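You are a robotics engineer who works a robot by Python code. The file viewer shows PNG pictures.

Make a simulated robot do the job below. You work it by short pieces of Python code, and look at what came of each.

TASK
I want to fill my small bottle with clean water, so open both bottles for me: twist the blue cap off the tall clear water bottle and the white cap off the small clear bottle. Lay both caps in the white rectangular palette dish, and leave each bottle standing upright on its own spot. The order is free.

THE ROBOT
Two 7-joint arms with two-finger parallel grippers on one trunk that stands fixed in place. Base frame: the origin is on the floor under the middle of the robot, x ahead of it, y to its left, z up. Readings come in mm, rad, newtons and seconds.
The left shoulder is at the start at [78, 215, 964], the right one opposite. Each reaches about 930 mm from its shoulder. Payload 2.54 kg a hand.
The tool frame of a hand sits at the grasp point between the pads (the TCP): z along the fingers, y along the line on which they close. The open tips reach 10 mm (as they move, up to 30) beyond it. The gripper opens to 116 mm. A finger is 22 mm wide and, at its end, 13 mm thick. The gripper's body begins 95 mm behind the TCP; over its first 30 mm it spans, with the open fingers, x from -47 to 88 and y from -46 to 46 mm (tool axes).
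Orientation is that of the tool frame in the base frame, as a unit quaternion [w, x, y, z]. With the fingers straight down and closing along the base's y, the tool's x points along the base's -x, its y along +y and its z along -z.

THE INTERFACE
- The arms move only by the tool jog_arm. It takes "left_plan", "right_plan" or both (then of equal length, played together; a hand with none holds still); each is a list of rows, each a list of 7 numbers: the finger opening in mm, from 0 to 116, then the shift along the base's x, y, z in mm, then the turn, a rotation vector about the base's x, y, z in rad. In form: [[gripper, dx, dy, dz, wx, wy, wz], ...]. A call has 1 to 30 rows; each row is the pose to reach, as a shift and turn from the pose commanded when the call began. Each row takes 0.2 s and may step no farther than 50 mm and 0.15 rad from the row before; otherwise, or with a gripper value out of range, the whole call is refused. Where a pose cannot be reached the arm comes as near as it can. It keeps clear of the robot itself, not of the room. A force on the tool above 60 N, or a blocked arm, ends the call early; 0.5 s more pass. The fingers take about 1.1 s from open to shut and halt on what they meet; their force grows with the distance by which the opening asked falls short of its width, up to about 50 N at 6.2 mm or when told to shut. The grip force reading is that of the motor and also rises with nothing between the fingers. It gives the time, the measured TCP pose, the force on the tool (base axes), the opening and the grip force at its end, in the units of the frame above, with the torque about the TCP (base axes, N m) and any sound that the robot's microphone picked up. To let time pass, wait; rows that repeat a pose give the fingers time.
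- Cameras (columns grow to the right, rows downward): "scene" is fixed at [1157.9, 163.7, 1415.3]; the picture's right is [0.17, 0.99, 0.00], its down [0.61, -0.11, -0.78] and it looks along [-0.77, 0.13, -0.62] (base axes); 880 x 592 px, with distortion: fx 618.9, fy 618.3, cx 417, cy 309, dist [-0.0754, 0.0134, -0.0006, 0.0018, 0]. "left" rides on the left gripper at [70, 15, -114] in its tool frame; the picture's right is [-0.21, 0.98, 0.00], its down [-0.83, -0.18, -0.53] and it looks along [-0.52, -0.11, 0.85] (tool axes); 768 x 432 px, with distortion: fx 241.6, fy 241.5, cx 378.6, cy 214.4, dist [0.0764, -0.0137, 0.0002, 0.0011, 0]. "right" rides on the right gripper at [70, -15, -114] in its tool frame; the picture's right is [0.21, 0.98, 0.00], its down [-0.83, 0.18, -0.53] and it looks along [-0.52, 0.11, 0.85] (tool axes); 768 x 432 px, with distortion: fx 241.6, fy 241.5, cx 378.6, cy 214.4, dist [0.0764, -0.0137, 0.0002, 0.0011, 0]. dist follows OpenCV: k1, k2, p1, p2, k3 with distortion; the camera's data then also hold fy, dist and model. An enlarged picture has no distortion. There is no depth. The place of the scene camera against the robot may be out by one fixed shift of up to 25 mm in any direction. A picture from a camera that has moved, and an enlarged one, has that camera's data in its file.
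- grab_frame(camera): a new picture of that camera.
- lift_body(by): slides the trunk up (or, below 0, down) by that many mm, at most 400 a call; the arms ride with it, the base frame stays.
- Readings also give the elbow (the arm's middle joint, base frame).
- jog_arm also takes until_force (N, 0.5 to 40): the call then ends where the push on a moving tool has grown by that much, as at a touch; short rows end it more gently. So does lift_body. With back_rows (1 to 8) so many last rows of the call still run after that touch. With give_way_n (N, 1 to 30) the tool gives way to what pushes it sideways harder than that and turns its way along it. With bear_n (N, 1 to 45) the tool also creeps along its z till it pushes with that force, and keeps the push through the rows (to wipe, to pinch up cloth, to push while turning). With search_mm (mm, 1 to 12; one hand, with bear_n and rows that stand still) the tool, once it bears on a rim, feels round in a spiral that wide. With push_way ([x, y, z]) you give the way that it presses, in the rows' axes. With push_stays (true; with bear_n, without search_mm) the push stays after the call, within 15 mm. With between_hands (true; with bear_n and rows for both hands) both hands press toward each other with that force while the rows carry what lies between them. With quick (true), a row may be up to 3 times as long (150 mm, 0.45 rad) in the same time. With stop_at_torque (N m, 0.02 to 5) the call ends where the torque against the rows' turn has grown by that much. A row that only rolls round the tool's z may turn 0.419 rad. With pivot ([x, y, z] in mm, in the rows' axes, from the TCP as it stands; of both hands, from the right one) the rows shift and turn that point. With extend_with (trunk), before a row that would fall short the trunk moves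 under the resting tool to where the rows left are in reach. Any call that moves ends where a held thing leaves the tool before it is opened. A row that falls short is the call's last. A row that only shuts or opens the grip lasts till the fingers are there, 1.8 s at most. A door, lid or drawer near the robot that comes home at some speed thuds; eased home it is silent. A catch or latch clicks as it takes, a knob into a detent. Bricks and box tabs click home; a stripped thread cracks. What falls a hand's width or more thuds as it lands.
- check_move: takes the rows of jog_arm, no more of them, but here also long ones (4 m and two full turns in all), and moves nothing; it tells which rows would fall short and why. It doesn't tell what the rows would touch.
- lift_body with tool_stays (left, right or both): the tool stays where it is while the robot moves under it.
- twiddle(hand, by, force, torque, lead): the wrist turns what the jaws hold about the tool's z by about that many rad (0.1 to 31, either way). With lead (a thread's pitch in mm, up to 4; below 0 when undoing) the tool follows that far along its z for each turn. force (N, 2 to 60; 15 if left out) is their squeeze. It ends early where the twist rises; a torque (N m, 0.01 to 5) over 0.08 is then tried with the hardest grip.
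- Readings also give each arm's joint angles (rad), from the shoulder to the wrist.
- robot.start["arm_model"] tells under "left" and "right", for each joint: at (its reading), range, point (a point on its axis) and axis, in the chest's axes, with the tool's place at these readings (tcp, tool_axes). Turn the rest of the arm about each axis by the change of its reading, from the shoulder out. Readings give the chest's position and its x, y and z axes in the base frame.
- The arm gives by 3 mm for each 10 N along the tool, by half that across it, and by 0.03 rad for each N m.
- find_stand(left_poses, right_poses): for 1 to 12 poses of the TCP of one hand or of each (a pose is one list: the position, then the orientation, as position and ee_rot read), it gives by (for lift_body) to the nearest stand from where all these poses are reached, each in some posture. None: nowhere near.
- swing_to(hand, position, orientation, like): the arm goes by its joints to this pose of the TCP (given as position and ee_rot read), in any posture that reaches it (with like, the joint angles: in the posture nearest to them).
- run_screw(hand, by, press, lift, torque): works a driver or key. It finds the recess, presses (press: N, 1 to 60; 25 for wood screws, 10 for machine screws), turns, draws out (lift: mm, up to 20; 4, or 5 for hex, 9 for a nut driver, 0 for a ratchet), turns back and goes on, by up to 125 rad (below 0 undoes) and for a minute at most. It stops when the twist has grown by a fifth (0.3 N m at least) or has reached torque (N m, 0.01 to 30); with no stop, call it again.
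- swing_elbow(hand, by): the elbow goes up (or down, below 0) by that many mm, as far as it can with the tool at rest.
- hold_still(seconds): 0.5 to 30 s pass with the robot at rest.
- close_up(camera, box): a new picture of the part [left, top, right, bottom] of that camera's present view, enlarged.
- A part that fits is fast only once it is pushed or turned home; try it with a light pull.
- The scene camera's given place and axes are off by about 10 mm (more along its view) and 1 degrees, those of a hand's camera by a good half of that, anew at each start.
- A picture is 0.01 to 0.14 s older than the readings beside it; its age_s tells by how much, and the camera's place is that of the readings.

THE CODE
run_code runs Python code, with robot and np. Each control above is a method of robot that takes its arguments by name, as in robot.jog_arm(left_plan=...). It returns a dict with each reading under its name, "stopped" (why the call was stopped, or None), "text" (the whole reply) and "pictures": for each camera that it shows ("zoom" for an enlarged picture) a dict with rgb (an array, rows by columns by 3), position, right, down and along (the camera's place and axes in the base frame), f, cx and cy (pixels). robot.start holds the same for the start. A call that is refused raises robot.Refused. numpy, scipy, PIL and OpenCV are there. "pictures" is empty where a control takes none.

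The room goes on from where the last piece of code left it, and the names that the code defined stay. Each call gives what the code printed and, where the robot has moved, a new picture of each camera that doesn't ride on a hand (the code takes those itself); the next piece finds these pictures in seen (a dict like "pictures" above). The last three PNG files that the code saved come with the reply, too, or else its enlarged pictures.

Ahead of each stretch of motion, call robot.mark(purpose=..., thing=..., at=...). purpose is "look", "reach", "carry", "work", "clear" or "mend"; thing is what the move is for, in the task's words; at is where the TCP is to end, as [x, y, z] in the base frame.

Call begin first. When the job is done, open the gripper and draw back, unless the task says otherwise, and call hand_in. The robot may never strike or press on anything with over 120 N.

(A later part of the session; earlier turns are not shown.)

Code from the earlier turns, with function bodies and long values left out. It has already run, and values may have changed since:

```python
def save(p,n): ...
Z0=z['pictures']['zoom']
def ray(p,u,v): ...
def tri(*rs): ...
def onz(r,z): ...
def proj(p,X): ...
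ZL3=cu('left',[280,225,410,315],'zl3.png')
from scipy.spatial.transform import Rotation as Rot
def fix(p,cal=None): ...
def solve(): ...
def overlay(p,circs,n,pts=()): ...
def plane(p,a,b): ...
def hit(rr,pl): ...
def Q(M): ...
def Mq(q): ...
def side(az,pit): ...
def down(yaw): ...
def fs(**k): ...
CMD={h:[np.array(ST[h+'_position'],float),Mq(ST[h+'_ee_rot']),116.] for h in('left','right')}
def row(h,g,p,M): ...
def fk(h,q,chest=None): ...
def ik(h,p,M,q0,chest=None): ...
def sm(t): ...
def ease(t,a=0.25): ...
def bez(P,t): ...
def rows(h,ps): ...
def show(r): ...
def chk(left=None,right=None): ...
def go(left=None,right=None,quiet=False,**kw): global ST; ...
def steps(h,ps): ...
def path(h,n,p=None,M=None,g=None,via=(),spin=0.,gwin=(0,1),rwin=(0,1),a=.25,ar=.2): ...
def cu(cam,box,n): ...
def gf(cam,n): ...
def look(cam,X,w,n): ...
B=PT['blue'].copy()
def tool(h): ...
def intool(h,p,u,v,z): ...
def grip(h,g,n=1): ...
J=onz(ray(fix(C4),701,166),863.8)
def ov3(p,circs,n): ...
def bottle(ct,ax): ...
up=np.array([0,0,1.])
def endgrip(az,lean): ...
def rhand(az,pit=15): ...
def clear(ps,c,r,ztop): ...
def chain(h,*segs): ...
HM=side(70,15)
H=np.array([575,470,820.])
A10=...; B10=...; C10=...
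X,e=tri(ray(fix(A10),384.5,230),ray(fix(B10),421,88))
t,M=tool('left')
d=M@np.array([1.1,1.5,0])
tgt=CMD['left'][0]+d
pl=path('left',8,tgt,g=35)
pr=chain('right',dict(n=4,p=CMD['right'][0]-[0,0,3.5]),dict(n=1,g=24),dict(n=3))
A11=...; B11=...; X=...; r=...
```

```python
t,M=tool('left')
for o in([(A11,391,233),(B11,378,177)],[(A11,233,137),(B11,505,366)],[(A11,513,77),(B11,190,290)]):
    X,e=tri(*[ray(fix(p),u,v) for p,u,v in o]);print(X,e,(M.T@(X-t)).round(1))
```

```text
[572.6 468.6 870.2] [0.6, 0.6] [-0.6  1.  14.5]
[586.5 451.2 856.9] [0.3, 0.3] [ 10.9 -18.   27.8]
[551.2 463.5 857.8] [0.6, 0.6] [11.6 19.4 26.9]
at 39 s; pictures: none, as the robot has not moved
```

```python
def twist(h,ang,n,pitch,g=None):
    p0,M0,g0=CMD[h];g=g0 if g is None else g
    return [(g,p0+up*pitch*ang*i/n/(2*np.pi),Rot.from_rotvec(up*ang*i/n).as_matrix()@M0) for i in range(1,n+1)]
def brief(r): print(r['time_s'],r['stopped'],'L',r['left_position'],r['left_ft_force'],r['left_wrist_torque'],r['left_gripper_width'],r['left_grasp_force'],'j7',r['left_joint angles'][6],'| R',r['right_ft_force'],r['right_wrist_torque'],r['right_gripper_width'],[l for l in r['text'].split('\n') if 'sound' in l or 'heard' in l])
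p=CMD['left'][0]-0.8*CMD['left'][1][:,0]
robot.mark(purpose='work',thing='white cap',at=list(map(float,p)))
r=go([(28,p,CMD['left'][1]),(16,p,CMD['left'][1])],quiet=True);brief(r)
A12=cu('left',[300,130,460,220],'a.png')
if r['left_gripper_width']>20:
    r=go(twist('left',.15,2,2.5),quiet=True);brief(r)
    r=go(twist('left',.6,5,2.5),quiet=True);brief(r)
A13=cu('left',[300,130,460,220],'b.png');B13=look('right',H+[0,0,15],380,'c.png')
```

```text
40.6 None L [574.3, 468.9, 885.4] [1.6, -0.6, 0.4] [0.0, -0.02, -0.03] 23.0 43.1 j7 -2.73 | R [-1.1, 1.1, 2.9] [0.02, -0.07, -0.01] 31.2 []
41.3 None L [574.4, 468.7, 885.5] [1.6, 0.4, -0.8] [0.02, 0.01, -0.26] 23.0 48.3 j7 -2.606 | R [-1.2, -0.2, 3.1] [0.05, -0.08, 0.25] 31.2 []
42.8 None L [574.1, 468.1, 883.7] [3.6, 0.4, 0.0] [-0.02, -0.17, 0.0] 23.0 48.1 j7 -2.061 | R [-1.6, -0.3, 3.7] [0.09, 0.0, 0.06] 31.2 []
at 43 s; pictures: scene, a.png, b.png, c.png
```

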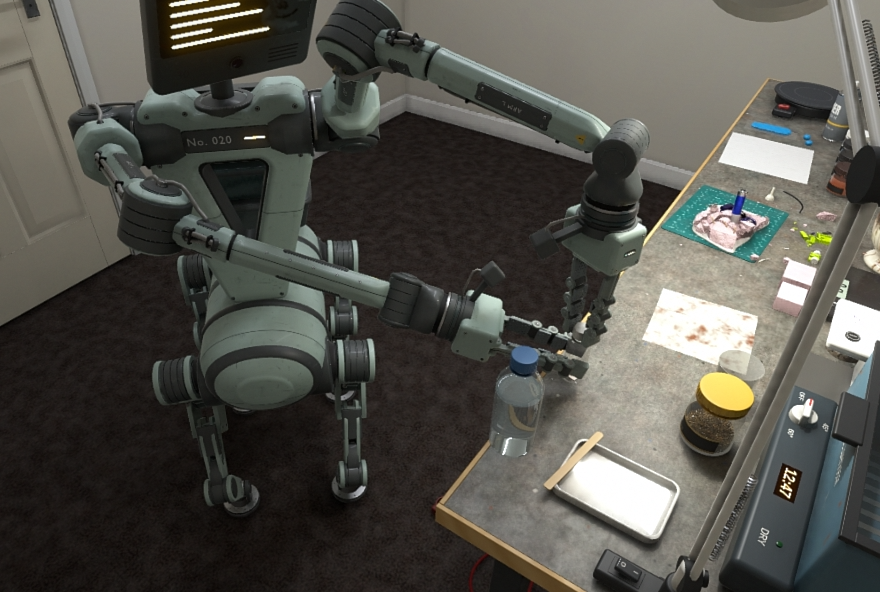

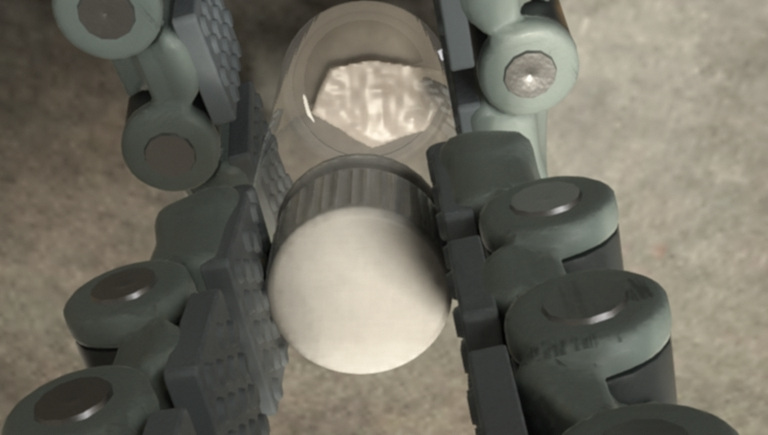

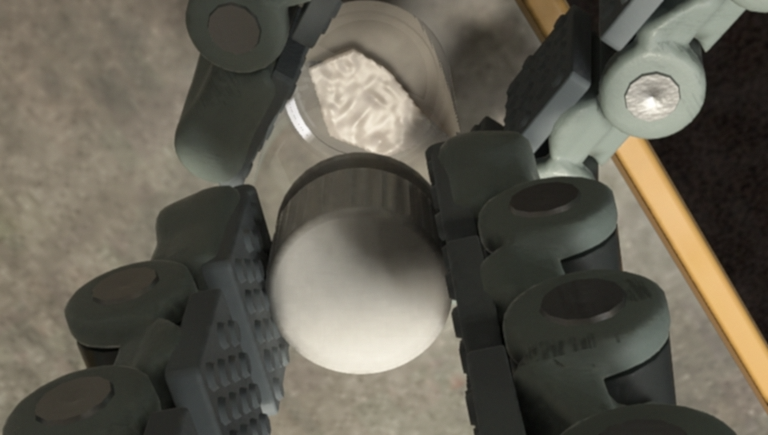

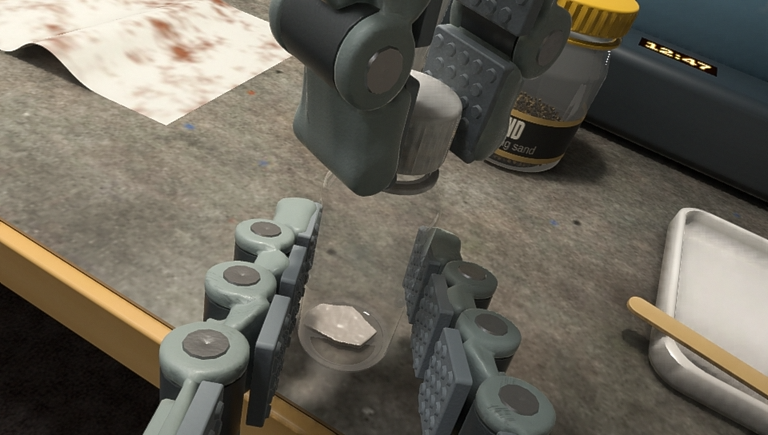

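```python
robot.mark(purpose='work',thing='white cap',at=list(map(float,CMD['left'][0]+[0,0,2])))
FAST=True
def stroke(ang,pitch,g=None):
    global FAST
    if FAST:
        try: return go(twist('left',ang,int(np.ceil(abs(ang)/.28)),pitch,g),quiet=True)
        except robot.Refused as e: print('refused',e);FAST=False
    return go(twist('left',ang,int(np.ceil(abs(ang)/.147)),pitch,g),quiet=True)
chk(twist('left',4.8,12,2.8))
for i in range(3):
    r=stroke(1.6,2.8,19.2);brief(r)
    if r['stopped'] or np.linalg.norm(r['left_ft_force'])>9 or r['left_gripper_width']<21:break
A13=cu('left',[300,130,460,220],'b.png');B13=look('right',[574,468,862],200,'c.png');show(r)
```

```text
check: every row is in reach
44.3 None L [574.4, 471.1, 886.7] [1.4, 2.2, -0.5] [0.25, -0.11, -0.06] 23.4 26.3 j7 -0.585 | R [-3.0, -2.4, 4.4] [-0.04, -0.04, 0.07] 31.2 []
45.9 None L [573.7, 469.9, 886.3] [1.2, 2.1, -1.5] [0.27, 0.01, -0.02] 23.4 26.1 j7 0.953 | R [-1.0, -2.7, 3.0] [0.0, -0.11, 0.02] 31.2 []
47.4 None L [573.9, 468.1, 887.8] [0.5, -0.4, 0.7] [0.0, 0.03, -0.04] 23.4 26.6 j7 2.522 | R [0.6, 0.3, 3.0] [0.01, -0.04, 0.0] 31.2 []
t 47.4 stopped None chest z 964.9
left [573.9, 468.1, 887.8] cmd [573.5 468.2 887.7] rerr [0.004 0.001 0.001] F [0.5, -0.4, 0.7] T [0.0, 0.03, -0.04] w 23.4 gf 26.6 
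   q [1.902, -0.171, 1.604, 1.271, 1.264, 1.688, 2.522] elb [407.6, 175.4, 1077.5]
right [569.9, 454.4, 820.1] cmd [569.7 455.5 820.6] rerr [0.004 0.001 0.001] F [0.6, 0.3, 3.0] T [0.01, -0.04, 0.0] w 31.2 gf 48.2 
   q [1.656, -0.38, -1.983, 1.016, -0.279, -0.12, -0.946] elb [395.1, -68.8, 983.2]
  > left joints allow a turn about the tool's z of: [5.934, -0.524]
at 47 s; pictures: scene, b.png, c.png
```

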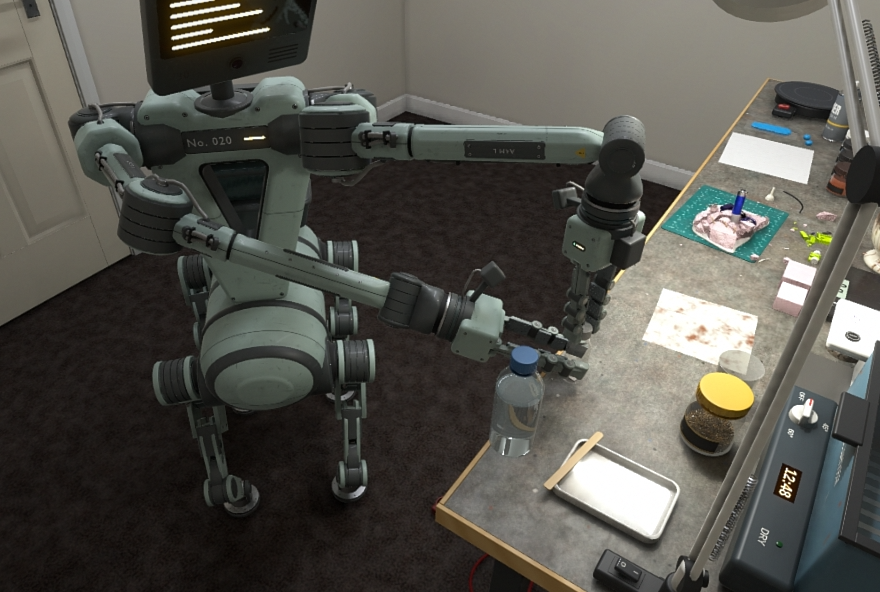

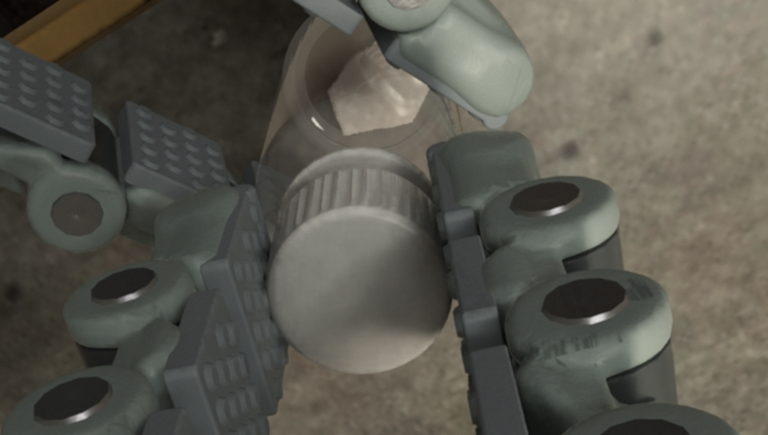

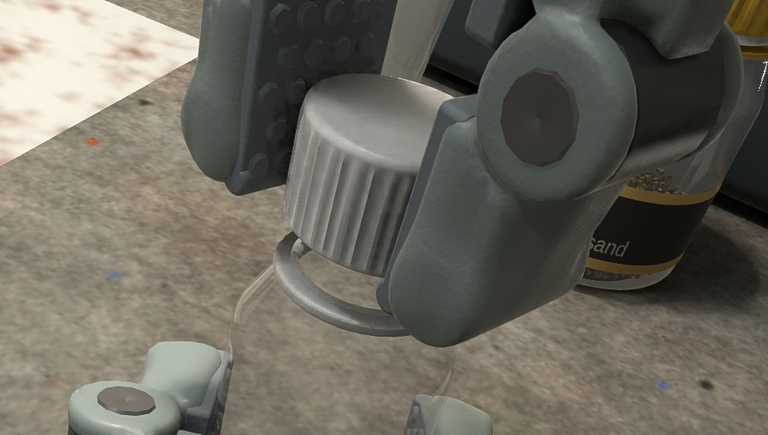

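```python
p0=CMD['left'][0].copy()
robot.mark(purpose='work',thing='white cap',at=list(map(float,p0+[0,0,3])))
r=go(path('left',3,p0+[0,0,3]),quiet=True);brief(r)
A14=cu('left',[300,130,460,220],'b.png');B14=look('right',[574,468,862],200,'c.png')
```

```text
48.3 None L [572.8, 468.8, 890.2] [-0.8, 0.5, -0.4] [0.01, 0.0, -0.02] 23.4 26.0 j7 2.517 | R [-0.1, 0.0, 2.4] [0.01, -0.03, 0.0] 31.2 []
at 48 s; pictures: scene, b.png, c.png
```

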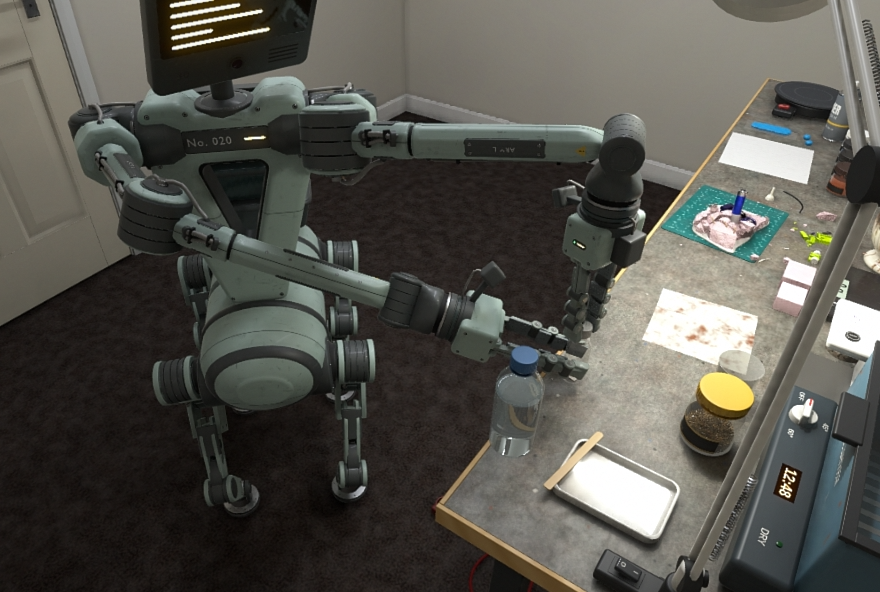

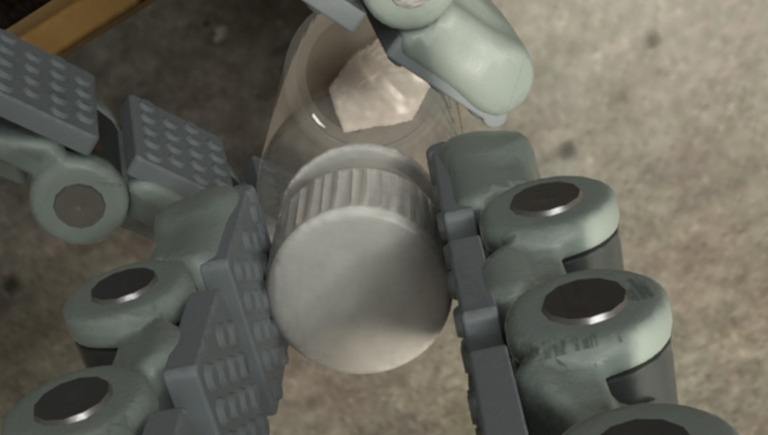

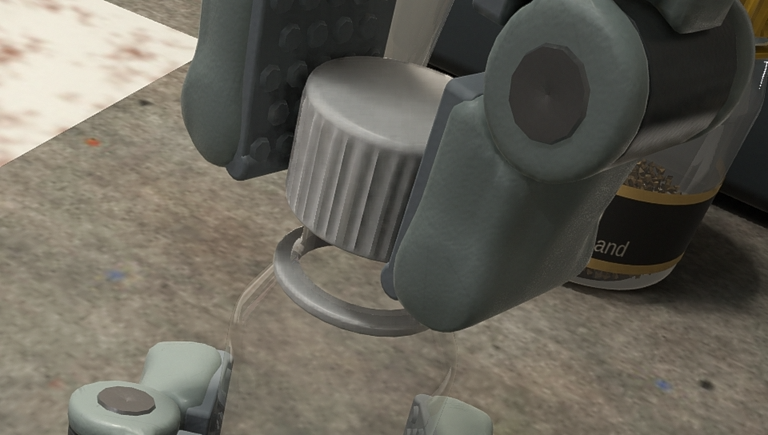

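```python
z=fix(Z0);zl=fix(ZL3)
DC=np.array([tri(ray(z,*a_),ray(zl,*b_))[0] for a_,b_ in zip([(375,318),(570,412),(522,527),(314,412)],[(425,107),(634,203),(548,308),(350,222)])]);print(DC)
D0=DC.mean(0);du=(DC[1]+DC[2]-DC[0]-DC[3]);du[2]=0;du/=np.linalg.norm(du);dv=np.array([du[1],-du[0],0]);print(D0,du)
def dishpose(u,v,h,lean):
    c=D0+u*du+v*dv;c[2]=h
    az=np.arctan2(c[1]-215,c[0]-78)
    M=Rot.from_rotvec(np.radians(lean)*np.array([np.sin(az),-np.cos(az),0])).as_matrix()@down(np.radians(-45))
    return c-29*M[:,2],M
for lean in(8,10,12,14):
    p,M=dishpose(10,-17,786,lean);print(lean,M[:,2].round(2),np.linalg.norm(p-235*M[:,2]-[78,215,964]).round(),robot.check_move(left_plan=[row('left',19.2,p+[0,0,40],M),row('left',19.2,p,M)])['text'])
```

```text
[[684.4 438.2 789.2]
 [772.8 529.6 789.8]
 [840.  466.1 792.6]
 [749.9 376.  792.5]]
[761.775 452.475 791.025] [0.70118988 0.71297458 0.        ]
8 [ 0.13  0.05 -0.99] 694.0 left hand would fall short: row 1 (row 1: joint 4 at its end (1 is at the shoulder); short by 12.0 mm and 0.07 rad; the last pose is in reach with the trunk moved by 50.0 mm; with extend_with the robot looks for a place from which the rows are in reach)
10 [ 0.16  0.06 -0.98] 685.0 every row is in reach
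12 [ 0.19  0.07 -0.98] 675.0 every row is in reach
14 [ 0.23  0.09 -0.97] 666.0 every row is in reach
at 48 s; pictures: scene
```

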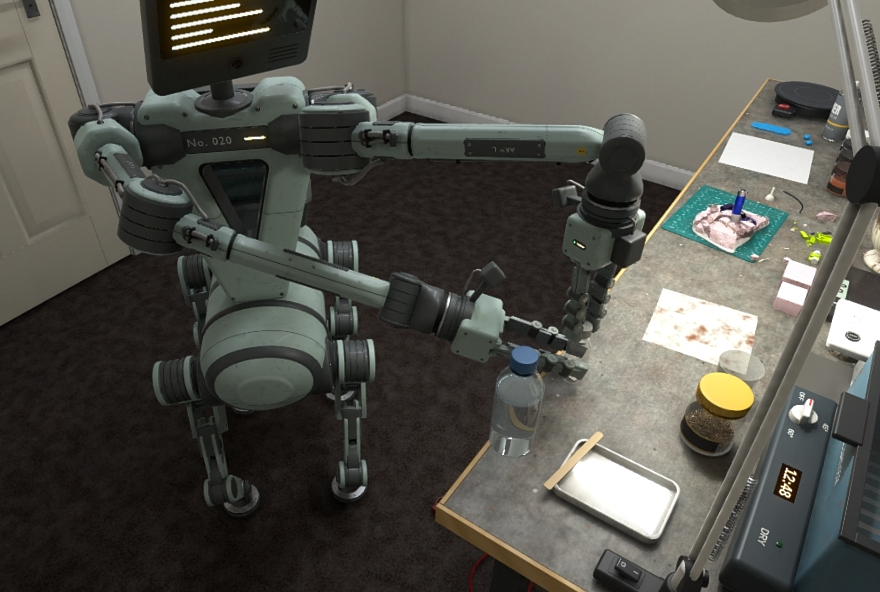

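```python
pD,MD=dishpose(10,-16,786,12)
robot.mark(purpose='carry',thing='white cap',at=list(map(float,pD)))
r=go(path('left',4,CMD['left'][0]+[0,0,16]),quiet=True,until_force=5);brief(r)
if not r['stopped'] and r['left_gripper_width']>21:
    p0=CMD['left'][0]
    pl=path('left',16,pD+[0,0,20],MD,via=[p0+[10,0,20],pD+[-10,5,100]],rwin=(.05,.9))
    print(steps('left',pl),clear(pl+[(35,pD,MD)],B,28,931),clear(pl+[(35,pD,MD)],J,35,865))
    if chk(pl):
        r=go(pl)
A15=look('left',D0,330,'a.png');B15=look('right',[574,468,835],380,'b.png');C15=look('scene',D0,200,'c.png')
```

```text
49.6 None L [573.0, 468.4, 907.2] [0.7, -0.2, 0.8] [-0.03, -0.01, 0.05] 23.4 26.8 j7 2.525 | R [0.1, 0.0, 2.7] [0.01, 0.0, 0.02] 31.2 []
(np.float64(21.8), 0.119) 36.7 42.5
check: every row is in reach
t 53.1 stopped None chest z 964.9
left [752.9, 469.5, 834.4] cmd [751.7 468.7 834.4] rerr [ 0.002 -0.004 -0.001] F [-0.3, 0.3, 0.1] T [0.02, -0.02, 0.01] w 23.4 gf 26.6 
   q [1.765, 0.124, 1.717, 0.483, 1.384, 1.457, 1.751] elb [418.4, 279.6, 1028.8]
right [569.7, 454.5, 820.1] cmd [569.7 455.5 820.6] rerr [0.004 0.001 0.001] F [-0.6, -0.9, 3.0] T [0.0, -0.03, 0.01] w 31.2 gf 47.6 
   q [1.655, -0.38, -1.983, 1.016, -0.279, -0.12, -0.946] elb [395.1, -68.8, 983.2]
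  > left joints allow a turn about the tool's z of: [4.712, -1.222]
at 53 s; pictures: scene, a.png, b.png, c.png
```

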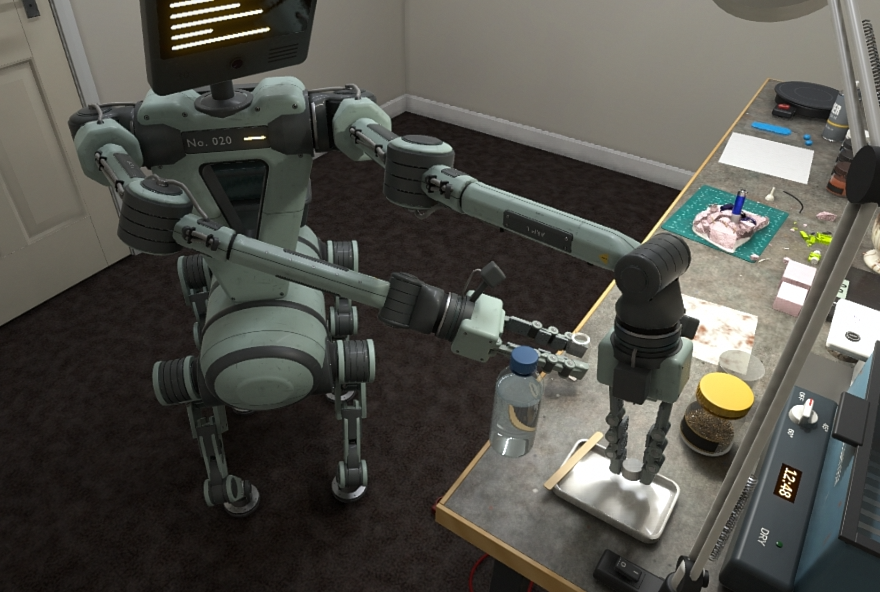

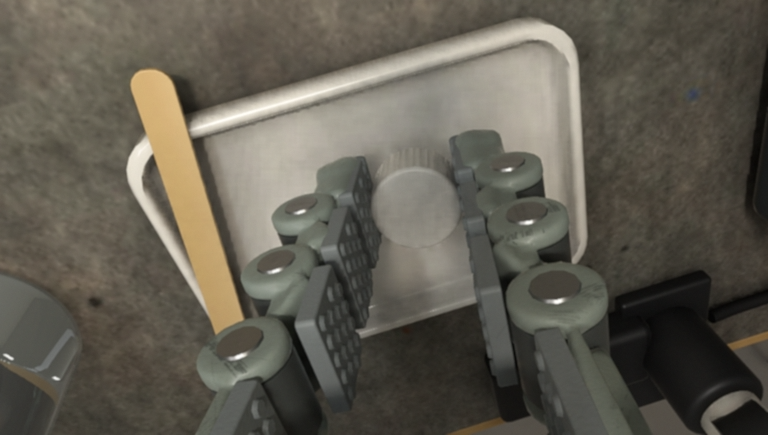

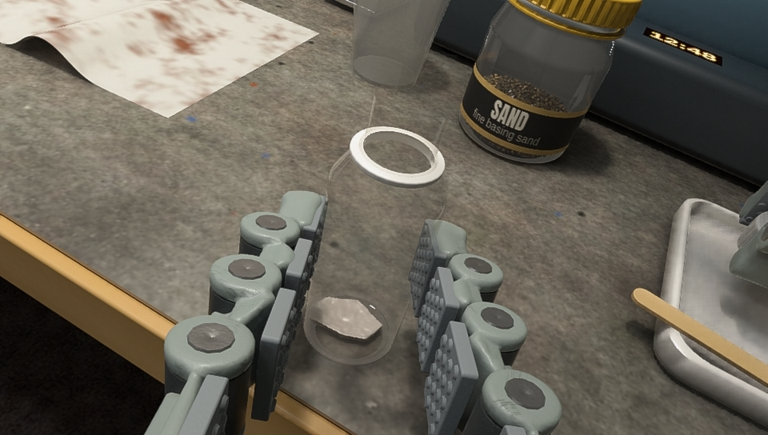

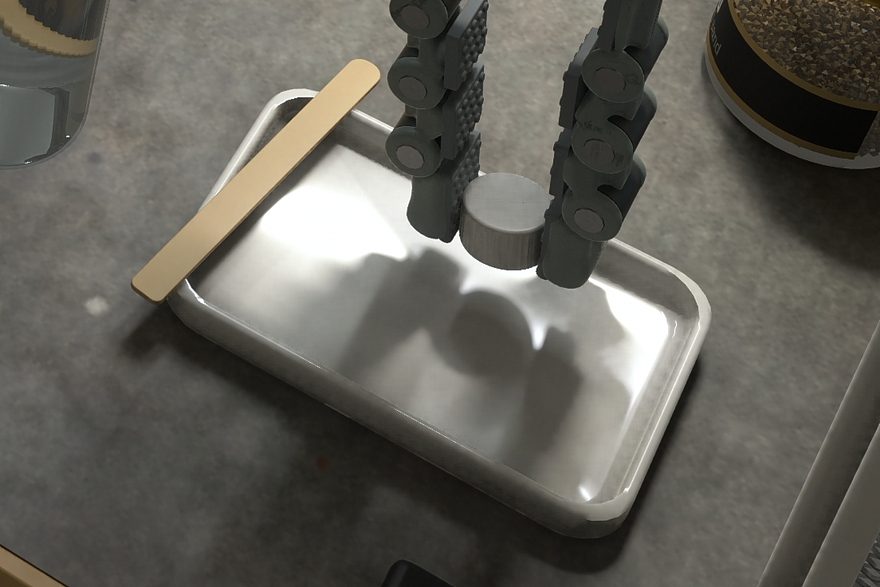

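```python
p0=CMD['left'][0].copy()
pl=[(19.2,p0-[0,0,d],MD) for d in(4,8.5,12,14.5,16,17,18,19,20)]
robot.mark(purpose='carry',thing='white cap',at=list(map(float,pD)))
r=go(pl,until_force=2.5,quiet=True);brief(r)
C16=look('scene',D0,160,'a.png')
robot.mark(purpose='clear',thing='white cap',at=list(map(float,CMD['left'][0])))
r=go(grip('left',34),grip('right',50),quiet=True);brief(r)
B16=look('right',[574,468,835],380,'b.png');C16=look('scene',D0,160,'c.png')
```

```text
t 55.4 stopped stopped in row 9 (left hand): the force on the tool changed by as much as was asked; the commanded pose now lies on the row's line, as far along as the tool got chest z 964.9
left [751.8, 470.4, 817.2] cmd [751.8 470.4 817.2] rerr [0. 0. 0.] F [0.6, -0.2, -0.2] T [0.02, 0.0, 0.03] w 23.4 gf 26.7 
   q [1.745, 0.098, 1.724, 0.538, 1.395, 1.429, 1.723] elb [419.7, 269.1, 1020.5]
right [569.5, 454.6, 820.1] cmd [569.7 455.5 820.6] rerr [0.004 0.001 0.001] F [0.9, -0.9, 0.8] T [0.01, -0.03, -0.01] w 31.2 gf 47.9 
   q [1.656, -0.38, -1.983, 1.016, -0.279, -0.12, -0.946] elb [395.1, -68.8, 983.2]
  > left joints allow a turn about the tool's z of: [4.712, -1.222]
  > stopped in row 9 (left hand): the force on the tool changed by as much as was asked; the commanded pose now lies on the row's line, as far along as the tool got
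55.4 stopped in row 9 (left hand): the force on the tool changed by as much as was asked; the commanded pose now lies on the row's line, as far along as the tool got L [751.8, 470.4, 817.2] [0.6, -0.2, -0.2] [0.02, 0.0, 0.03] 23.4 26.7 j7 1.723 | R [0.9, -0.9, 0.8] [0.01, -0.03, -0.01] 31.2 []
56.1 None L [751.2, 469.4, 818.1] [0.6, 0.6, 1.9] [-0.03, 0.06, -0.02] 33.5 0.1 j7 1.724 | R [1.3, 0.3, -0.1] [0.02, -0.03, -0.02] 49.4 []
at 56 s; pictures: scene, a.png, b.png, c.png
```

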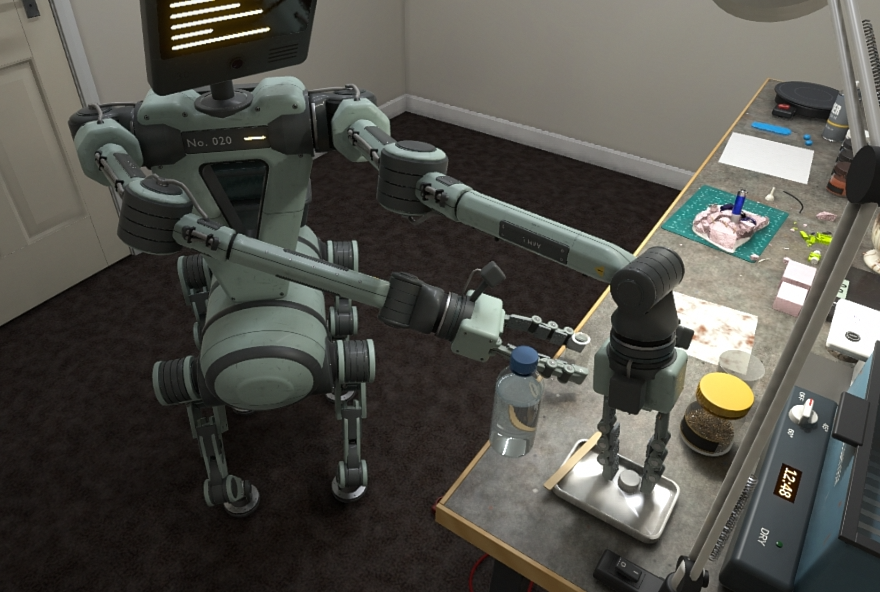

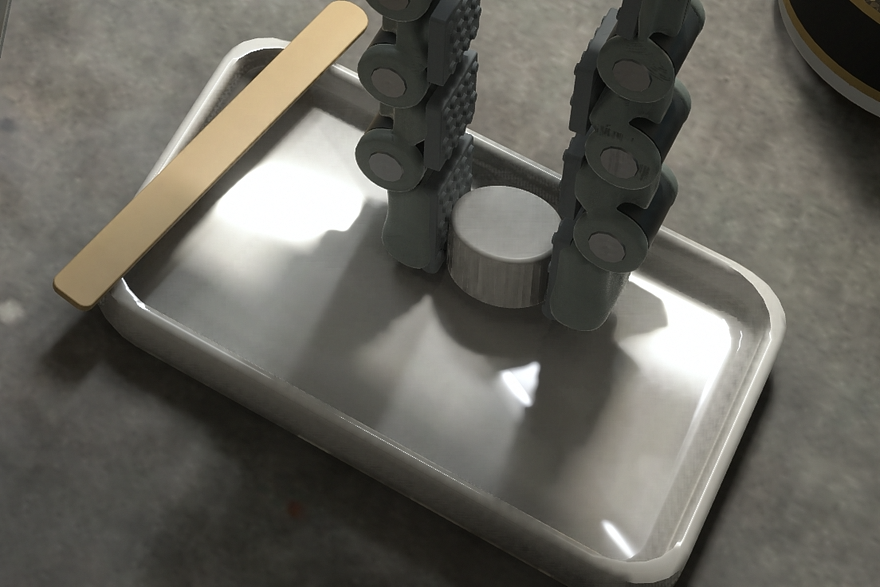

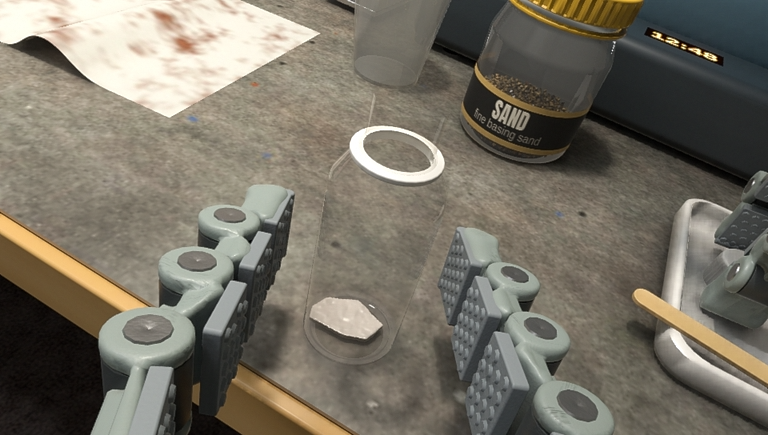

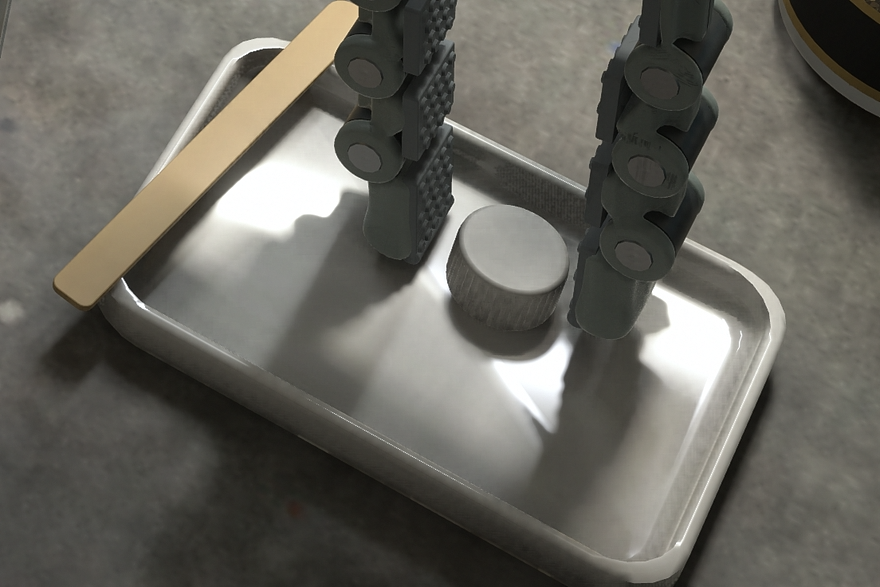

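```python
S=np.array([574.3,468.5]);BM=side(45,15);BG=np.array([B[0],B[1]-.5,838.])
p0=CMD['left'][0];q0=CMD['right'][0]
pl=chain('left',dict(n=3,p=p0-26*MD[:,2]),dict(n=20,p=[S[0],S[1],912],M=down(np.radians(-175)),g=50,via=[p0+[-25,-3,85],[S[0]+50,S[1]+5,925]],spin=np.radians(-130),ar=.15,gwin=(.3,.6)))
pr=chain('right',dict(n=18,p=BG-85*BM[:,2],M=BM,g=88,via=[q0-130*HM[:,2],BG-130*BM[:,2]+[-40,20,-10]],rwin=(.25,1),gwin=(.4,.8)),dict(n=5))
print(steps('left',pl),steps('right',pr),'L-blue',clear(pl,B,28,931),'L-jar',clear(pl,J,35,865),'L-small',clear(pl,S,16,868),'R-blue',clear(pr,B,28,931),'R-small',clear(pr,S,16,868))
if chk(pl,pr) and clear(pr,B,28,931)>20 and clear(pl,B,28,931)>20 and clear(pr,S,16,868)>6:
    robot.mark(purpose='reach',thing='small clear bottle',at=[float(S[0]),float(S[1]),842.])
    r=go(pl,pr)
    X=np.array([*S,845]);A17=look('left',X,200,'a.png');B17=gf('right','b.png');C17=look('scene',[630,410,850],220,'c.png')
```

```text
(np.float64(14.5), 0.134) (np.float64(22.1), 0.04) L-blue 28.3 L-jar 51.7 L-small 16.8 R-blue 35.2 R-small 8.8
check: every row is in reach
t 61.2 stopped None chest z 965.0
left [575.5, 467.1, 912.7] cmd [574.3 468.5 912. ] rerr [ 0.006 -0.004  0.003] F [0.4, 0.4, 0.0] T [0.01, 0.02, -0.01] w 50.2 gf 0.1 
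   q [2.046, -0.155, 1.763, 1.239, 1.093, 1.616, -0.96] elb [389.6, 178.8, 1120.7]
right [614.0, 295.1, 859.0] cmd [613.2 294.8 860. ] rerr [ 0.008 -0.002  0.002] F [-0.2, 0.1, -0.6] T [0.0, 0.02, -0.02] w 89.2 gf 0.0 
   q [1.993, -0.134, -2.145, 1.576, 0.161, -0.667, -0.953] elb [399.2, -152.8, 1095.7]
  > left joints allow a turn about the tool's z of: [2.443, -4.014]
  > right joints allow a turn about the tool's z of: [4.363, -0.873]
at 61 s; pictures: scene, a.png, b.png, c.png
```

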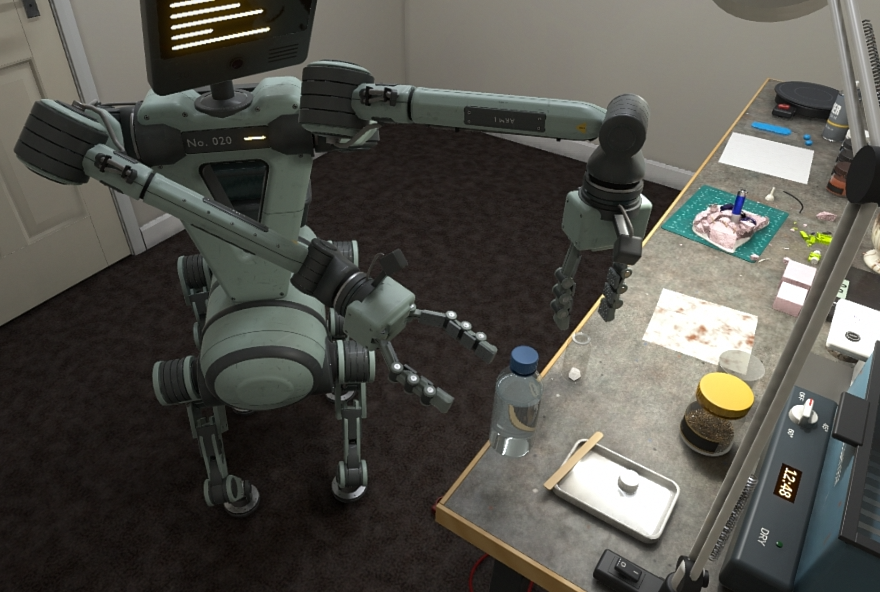

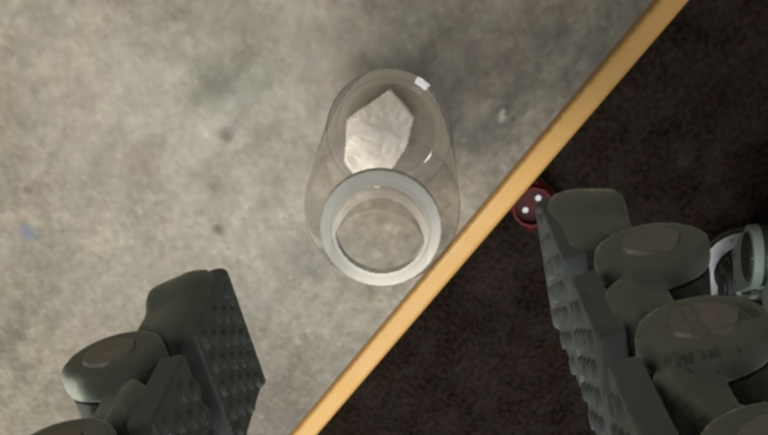

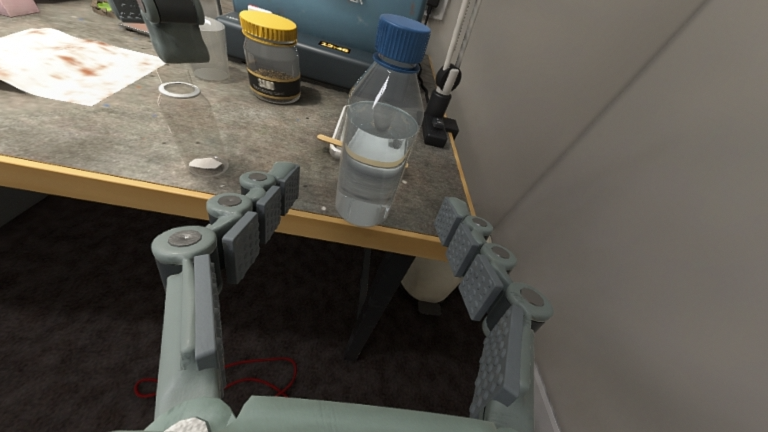

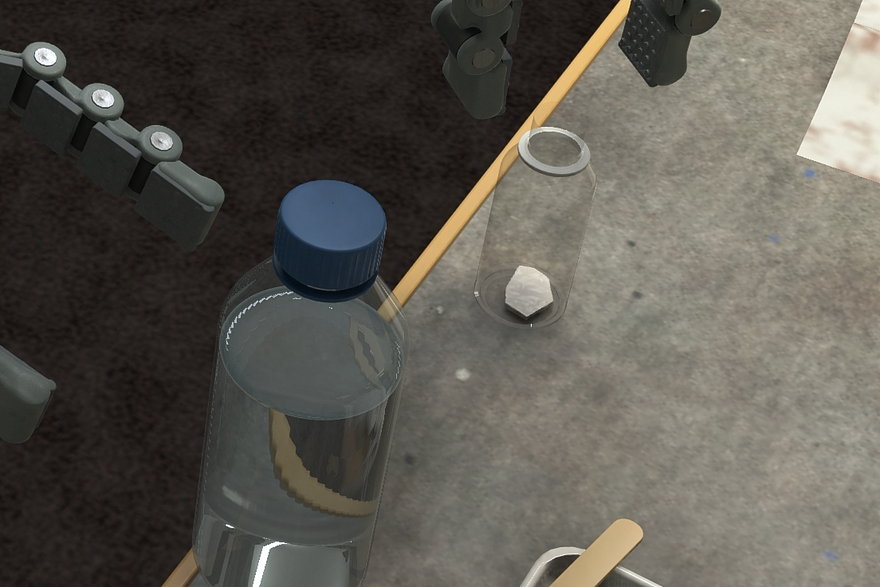

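```python
X,e=tri(ray(fix(A17),380.5,227),ray(fix(C17),554,151));t,M=tool('left');print(X,e,M.T@(X-t))
SR=X
B18=look('right',[B[0],B[1],865],420,'b.png')
cs=[(B-[0,0,.8],up,15),(B-[0,0,14],up,15),([B[0],B[1],783],up,27),([B[0],B[1],880],up,28)]
ov3(B18,cs,'b.png');ov3(C17,cs,'c.png')
```

```text
[575.3 469.1 852.5] [0.2, 0.2] [-0.27620263 -1.65985887 60.21003721]
at 61 s; pictures: b.png, c.png
```

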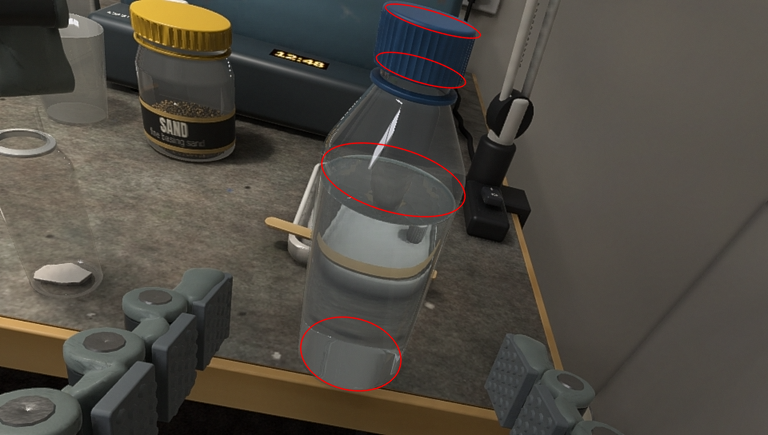

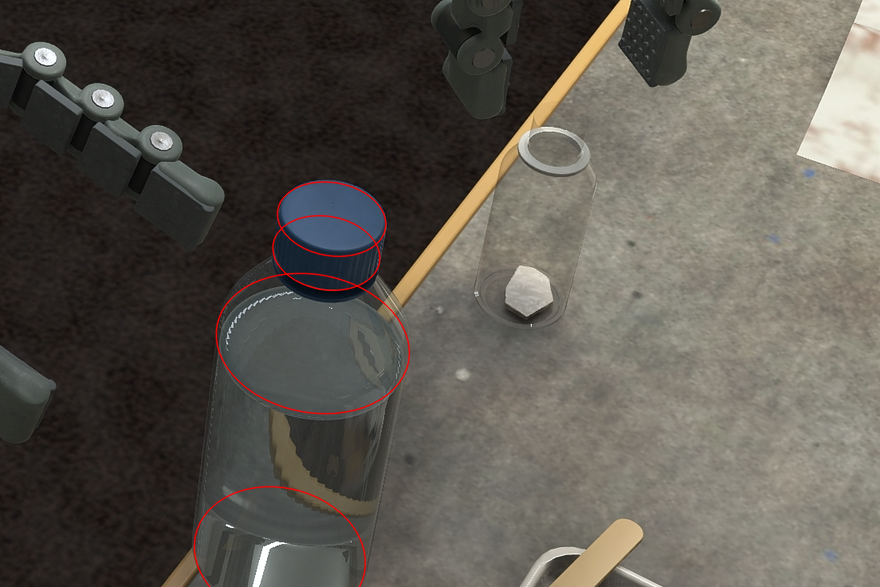

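```python
tgt=np.array([574.0,469.6,838.])
pl=path('left',8,tgt,g=46)
robot.mark(purpose='reach',thing='small clear bottle',at=list(map(float,tgt)))
print(clear(pl,B,28,931))
if chk(pl):
    r=go(pl,quiet=True);brief(r)
    if not r['stopped']:
        r=go(grip('left',27.3));
A19=cu('left',[260,110,500,245],'a.png');B19=look('right',[575,469,825],240,'b.png');C19=look('scene',[575,469,825],140,'c.png')
```

```text
46.3
check: every row is in reach
63.0 None L [572.5, 468.5, 837.5] [-0.8, 0.0, 0.5] [-0.01, 0.02, -0.01] 47.4 0.1 j7 -1.018 | R [-0.2, 0.8, 0.4] [0.0, 0.02, 0.02] 89.2 []
t 63.7 stopped None chest z 965.0
left [572.7, 468.9, 837.5] cmd [574.  469.6 838. ] rerr [ 0.008  0.    -0.003] F [0.0, -0.2, -0.1] T [0.02, 0.0, 0.0] w 31.7 gf 30.4 
   q [1.953, -0.175, 1.813, 1.337, 1.162, 1.494, -1.018] elb [403.3, 173.1, 1089.3]
right [614.0, 295.1, 859.0] cmd [613.2 294.8 860. ] rerr [ 0.008 -0.002  0.002] F [0.1, -0.1, 0.2] T [0.01, -0.02, 0.02] w 89.2 gf 0.0 
   q [1.993, -0.134, -2.145, 1.576, 0.161, -0.667, -0.953] elb [399.2, -152.8, 1095.7]
  > left joints allow a turn about the tool's z of: [2.269, -4.014]
at 64 s; pictures: scene, a.png, b.png, c.png
```

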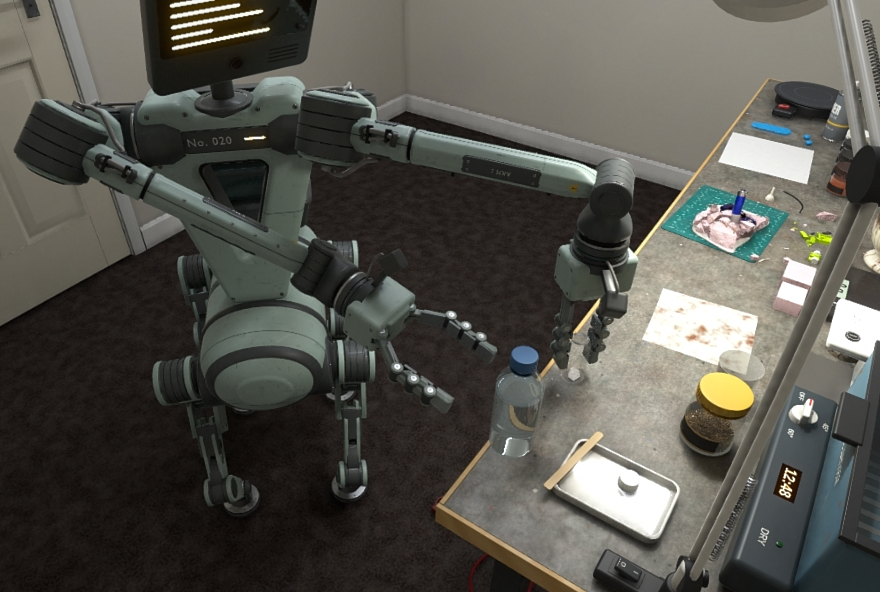

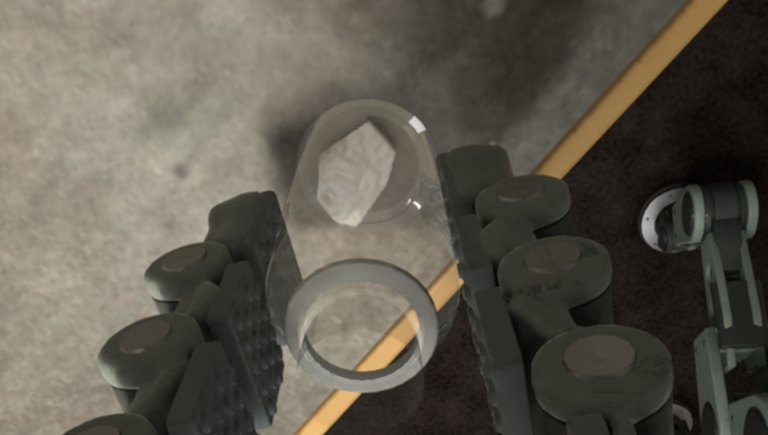

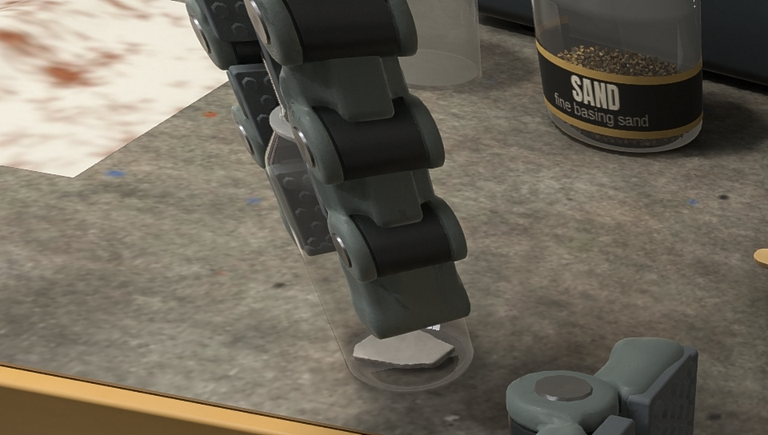

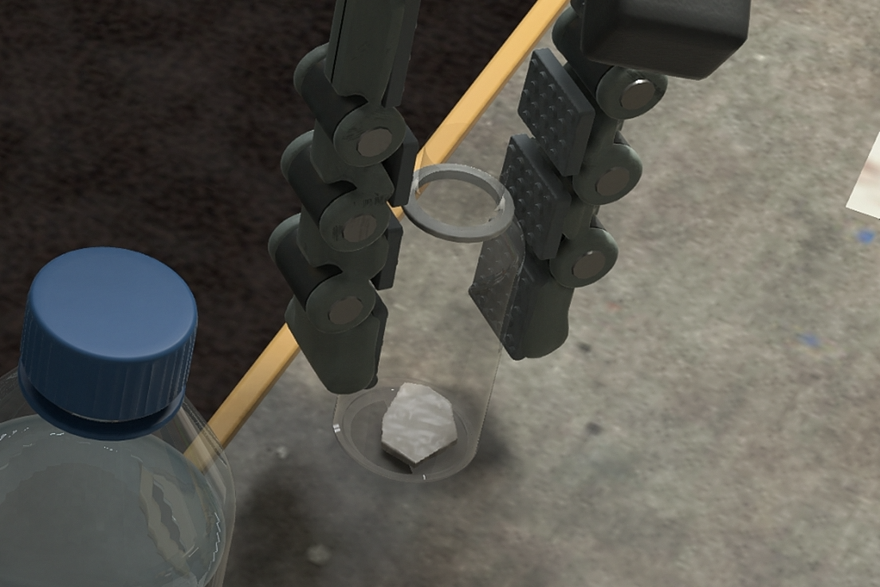

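```python
tgt=np.array([535.0,535.6,838.]);p0=CMD['left'][0]
pl=path('left',10,tgt+[0,0,3],via=[p0+[0,0,14],tgt+[0,0,14]])
robot.mark(purpose='carry',thing='small clear bottle',at=list(map(float,tgt)))
if chk(pl):
    r=go(pl,quiet=True);brief(r)
    if not r['stopped']:
        dz=r['left_position'][2]-837.5+0.6
        r=go(path('left',3,CMD['left'][0]-[0,0,dz]),quiet=True,until_force=2.5);brief(r)
A20=cu('left',[260,110,500,245],'a.png');B20=look('right',[536,536,825],220,'b.png');C20=cu('scene',[560,285,670,370],'c.png')
```

```text
check: every row is in reach
66.1 None L [533.3, 533.9, 841.2] [-0.2, -0.4, 0.4] [0.01, 0.02, -0.01] 31.7 31.7 j7 -1.143 | R [-0.1, -0.1, 0.2] [0.03, 0.03, -0.03] 89.2 []
t 67.4 stopped stopped in row 3 (left hand): the force on the tool changed by as much as was asked; the commanded pose now lies on the row's line, as far along as the tool got chest z 965.7
left [536.1, 535.4, 838.7] cmd [536.1 535.4 838.7] rerr [0. 0. 0.] F [-0.1, 0.1, -0.5] T [0.03, 0.0, 0.01] w 31.7 gf 31.9 
   q [1.972, -0.04, 1.801, 1.332, 1.127, 1.466, -1.14] elb [401.1, 221.8, 1098.2]
right [614.0, 295.0, 858.9] cmd [613.2 294.8 860. ] rerr [ 0.008 -0.002  0.002] F [-0.8, 0.2, 0.5] T [-0.01, 0.0, -0.01] w 89.2 gf 0.1 
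   q [1.991, -0.136, -2.145, 1.576, 0.159, -0.667, -0.953] elb [399.2, -152.8, 1095.7]
  > left joints allow a turn about the tool's z of: [2.269, -4.189]
  > stopped in row 3 (left hand): the force on the tool changed by as much as was asked; the commanded pose now lies on the row's line, as far along as the tool got
67.4 stopped in row 3 (left hand): the force on the tool changed by as much as was asked; the commanded pose now lies on the row's line, as far along as the tool got L [536.1, 535.4, 838.7] [-0.1, 0.1, -0.5] [0.03, 0.0, 0.01] 31.7 31.9 j7 -1.14 | R [-0.8, 0.2, 0.5] [-0.01, 0.0, -0.01] 89.2 []
at 67 s; pictures: scene, a.png, b.png, c.png
```

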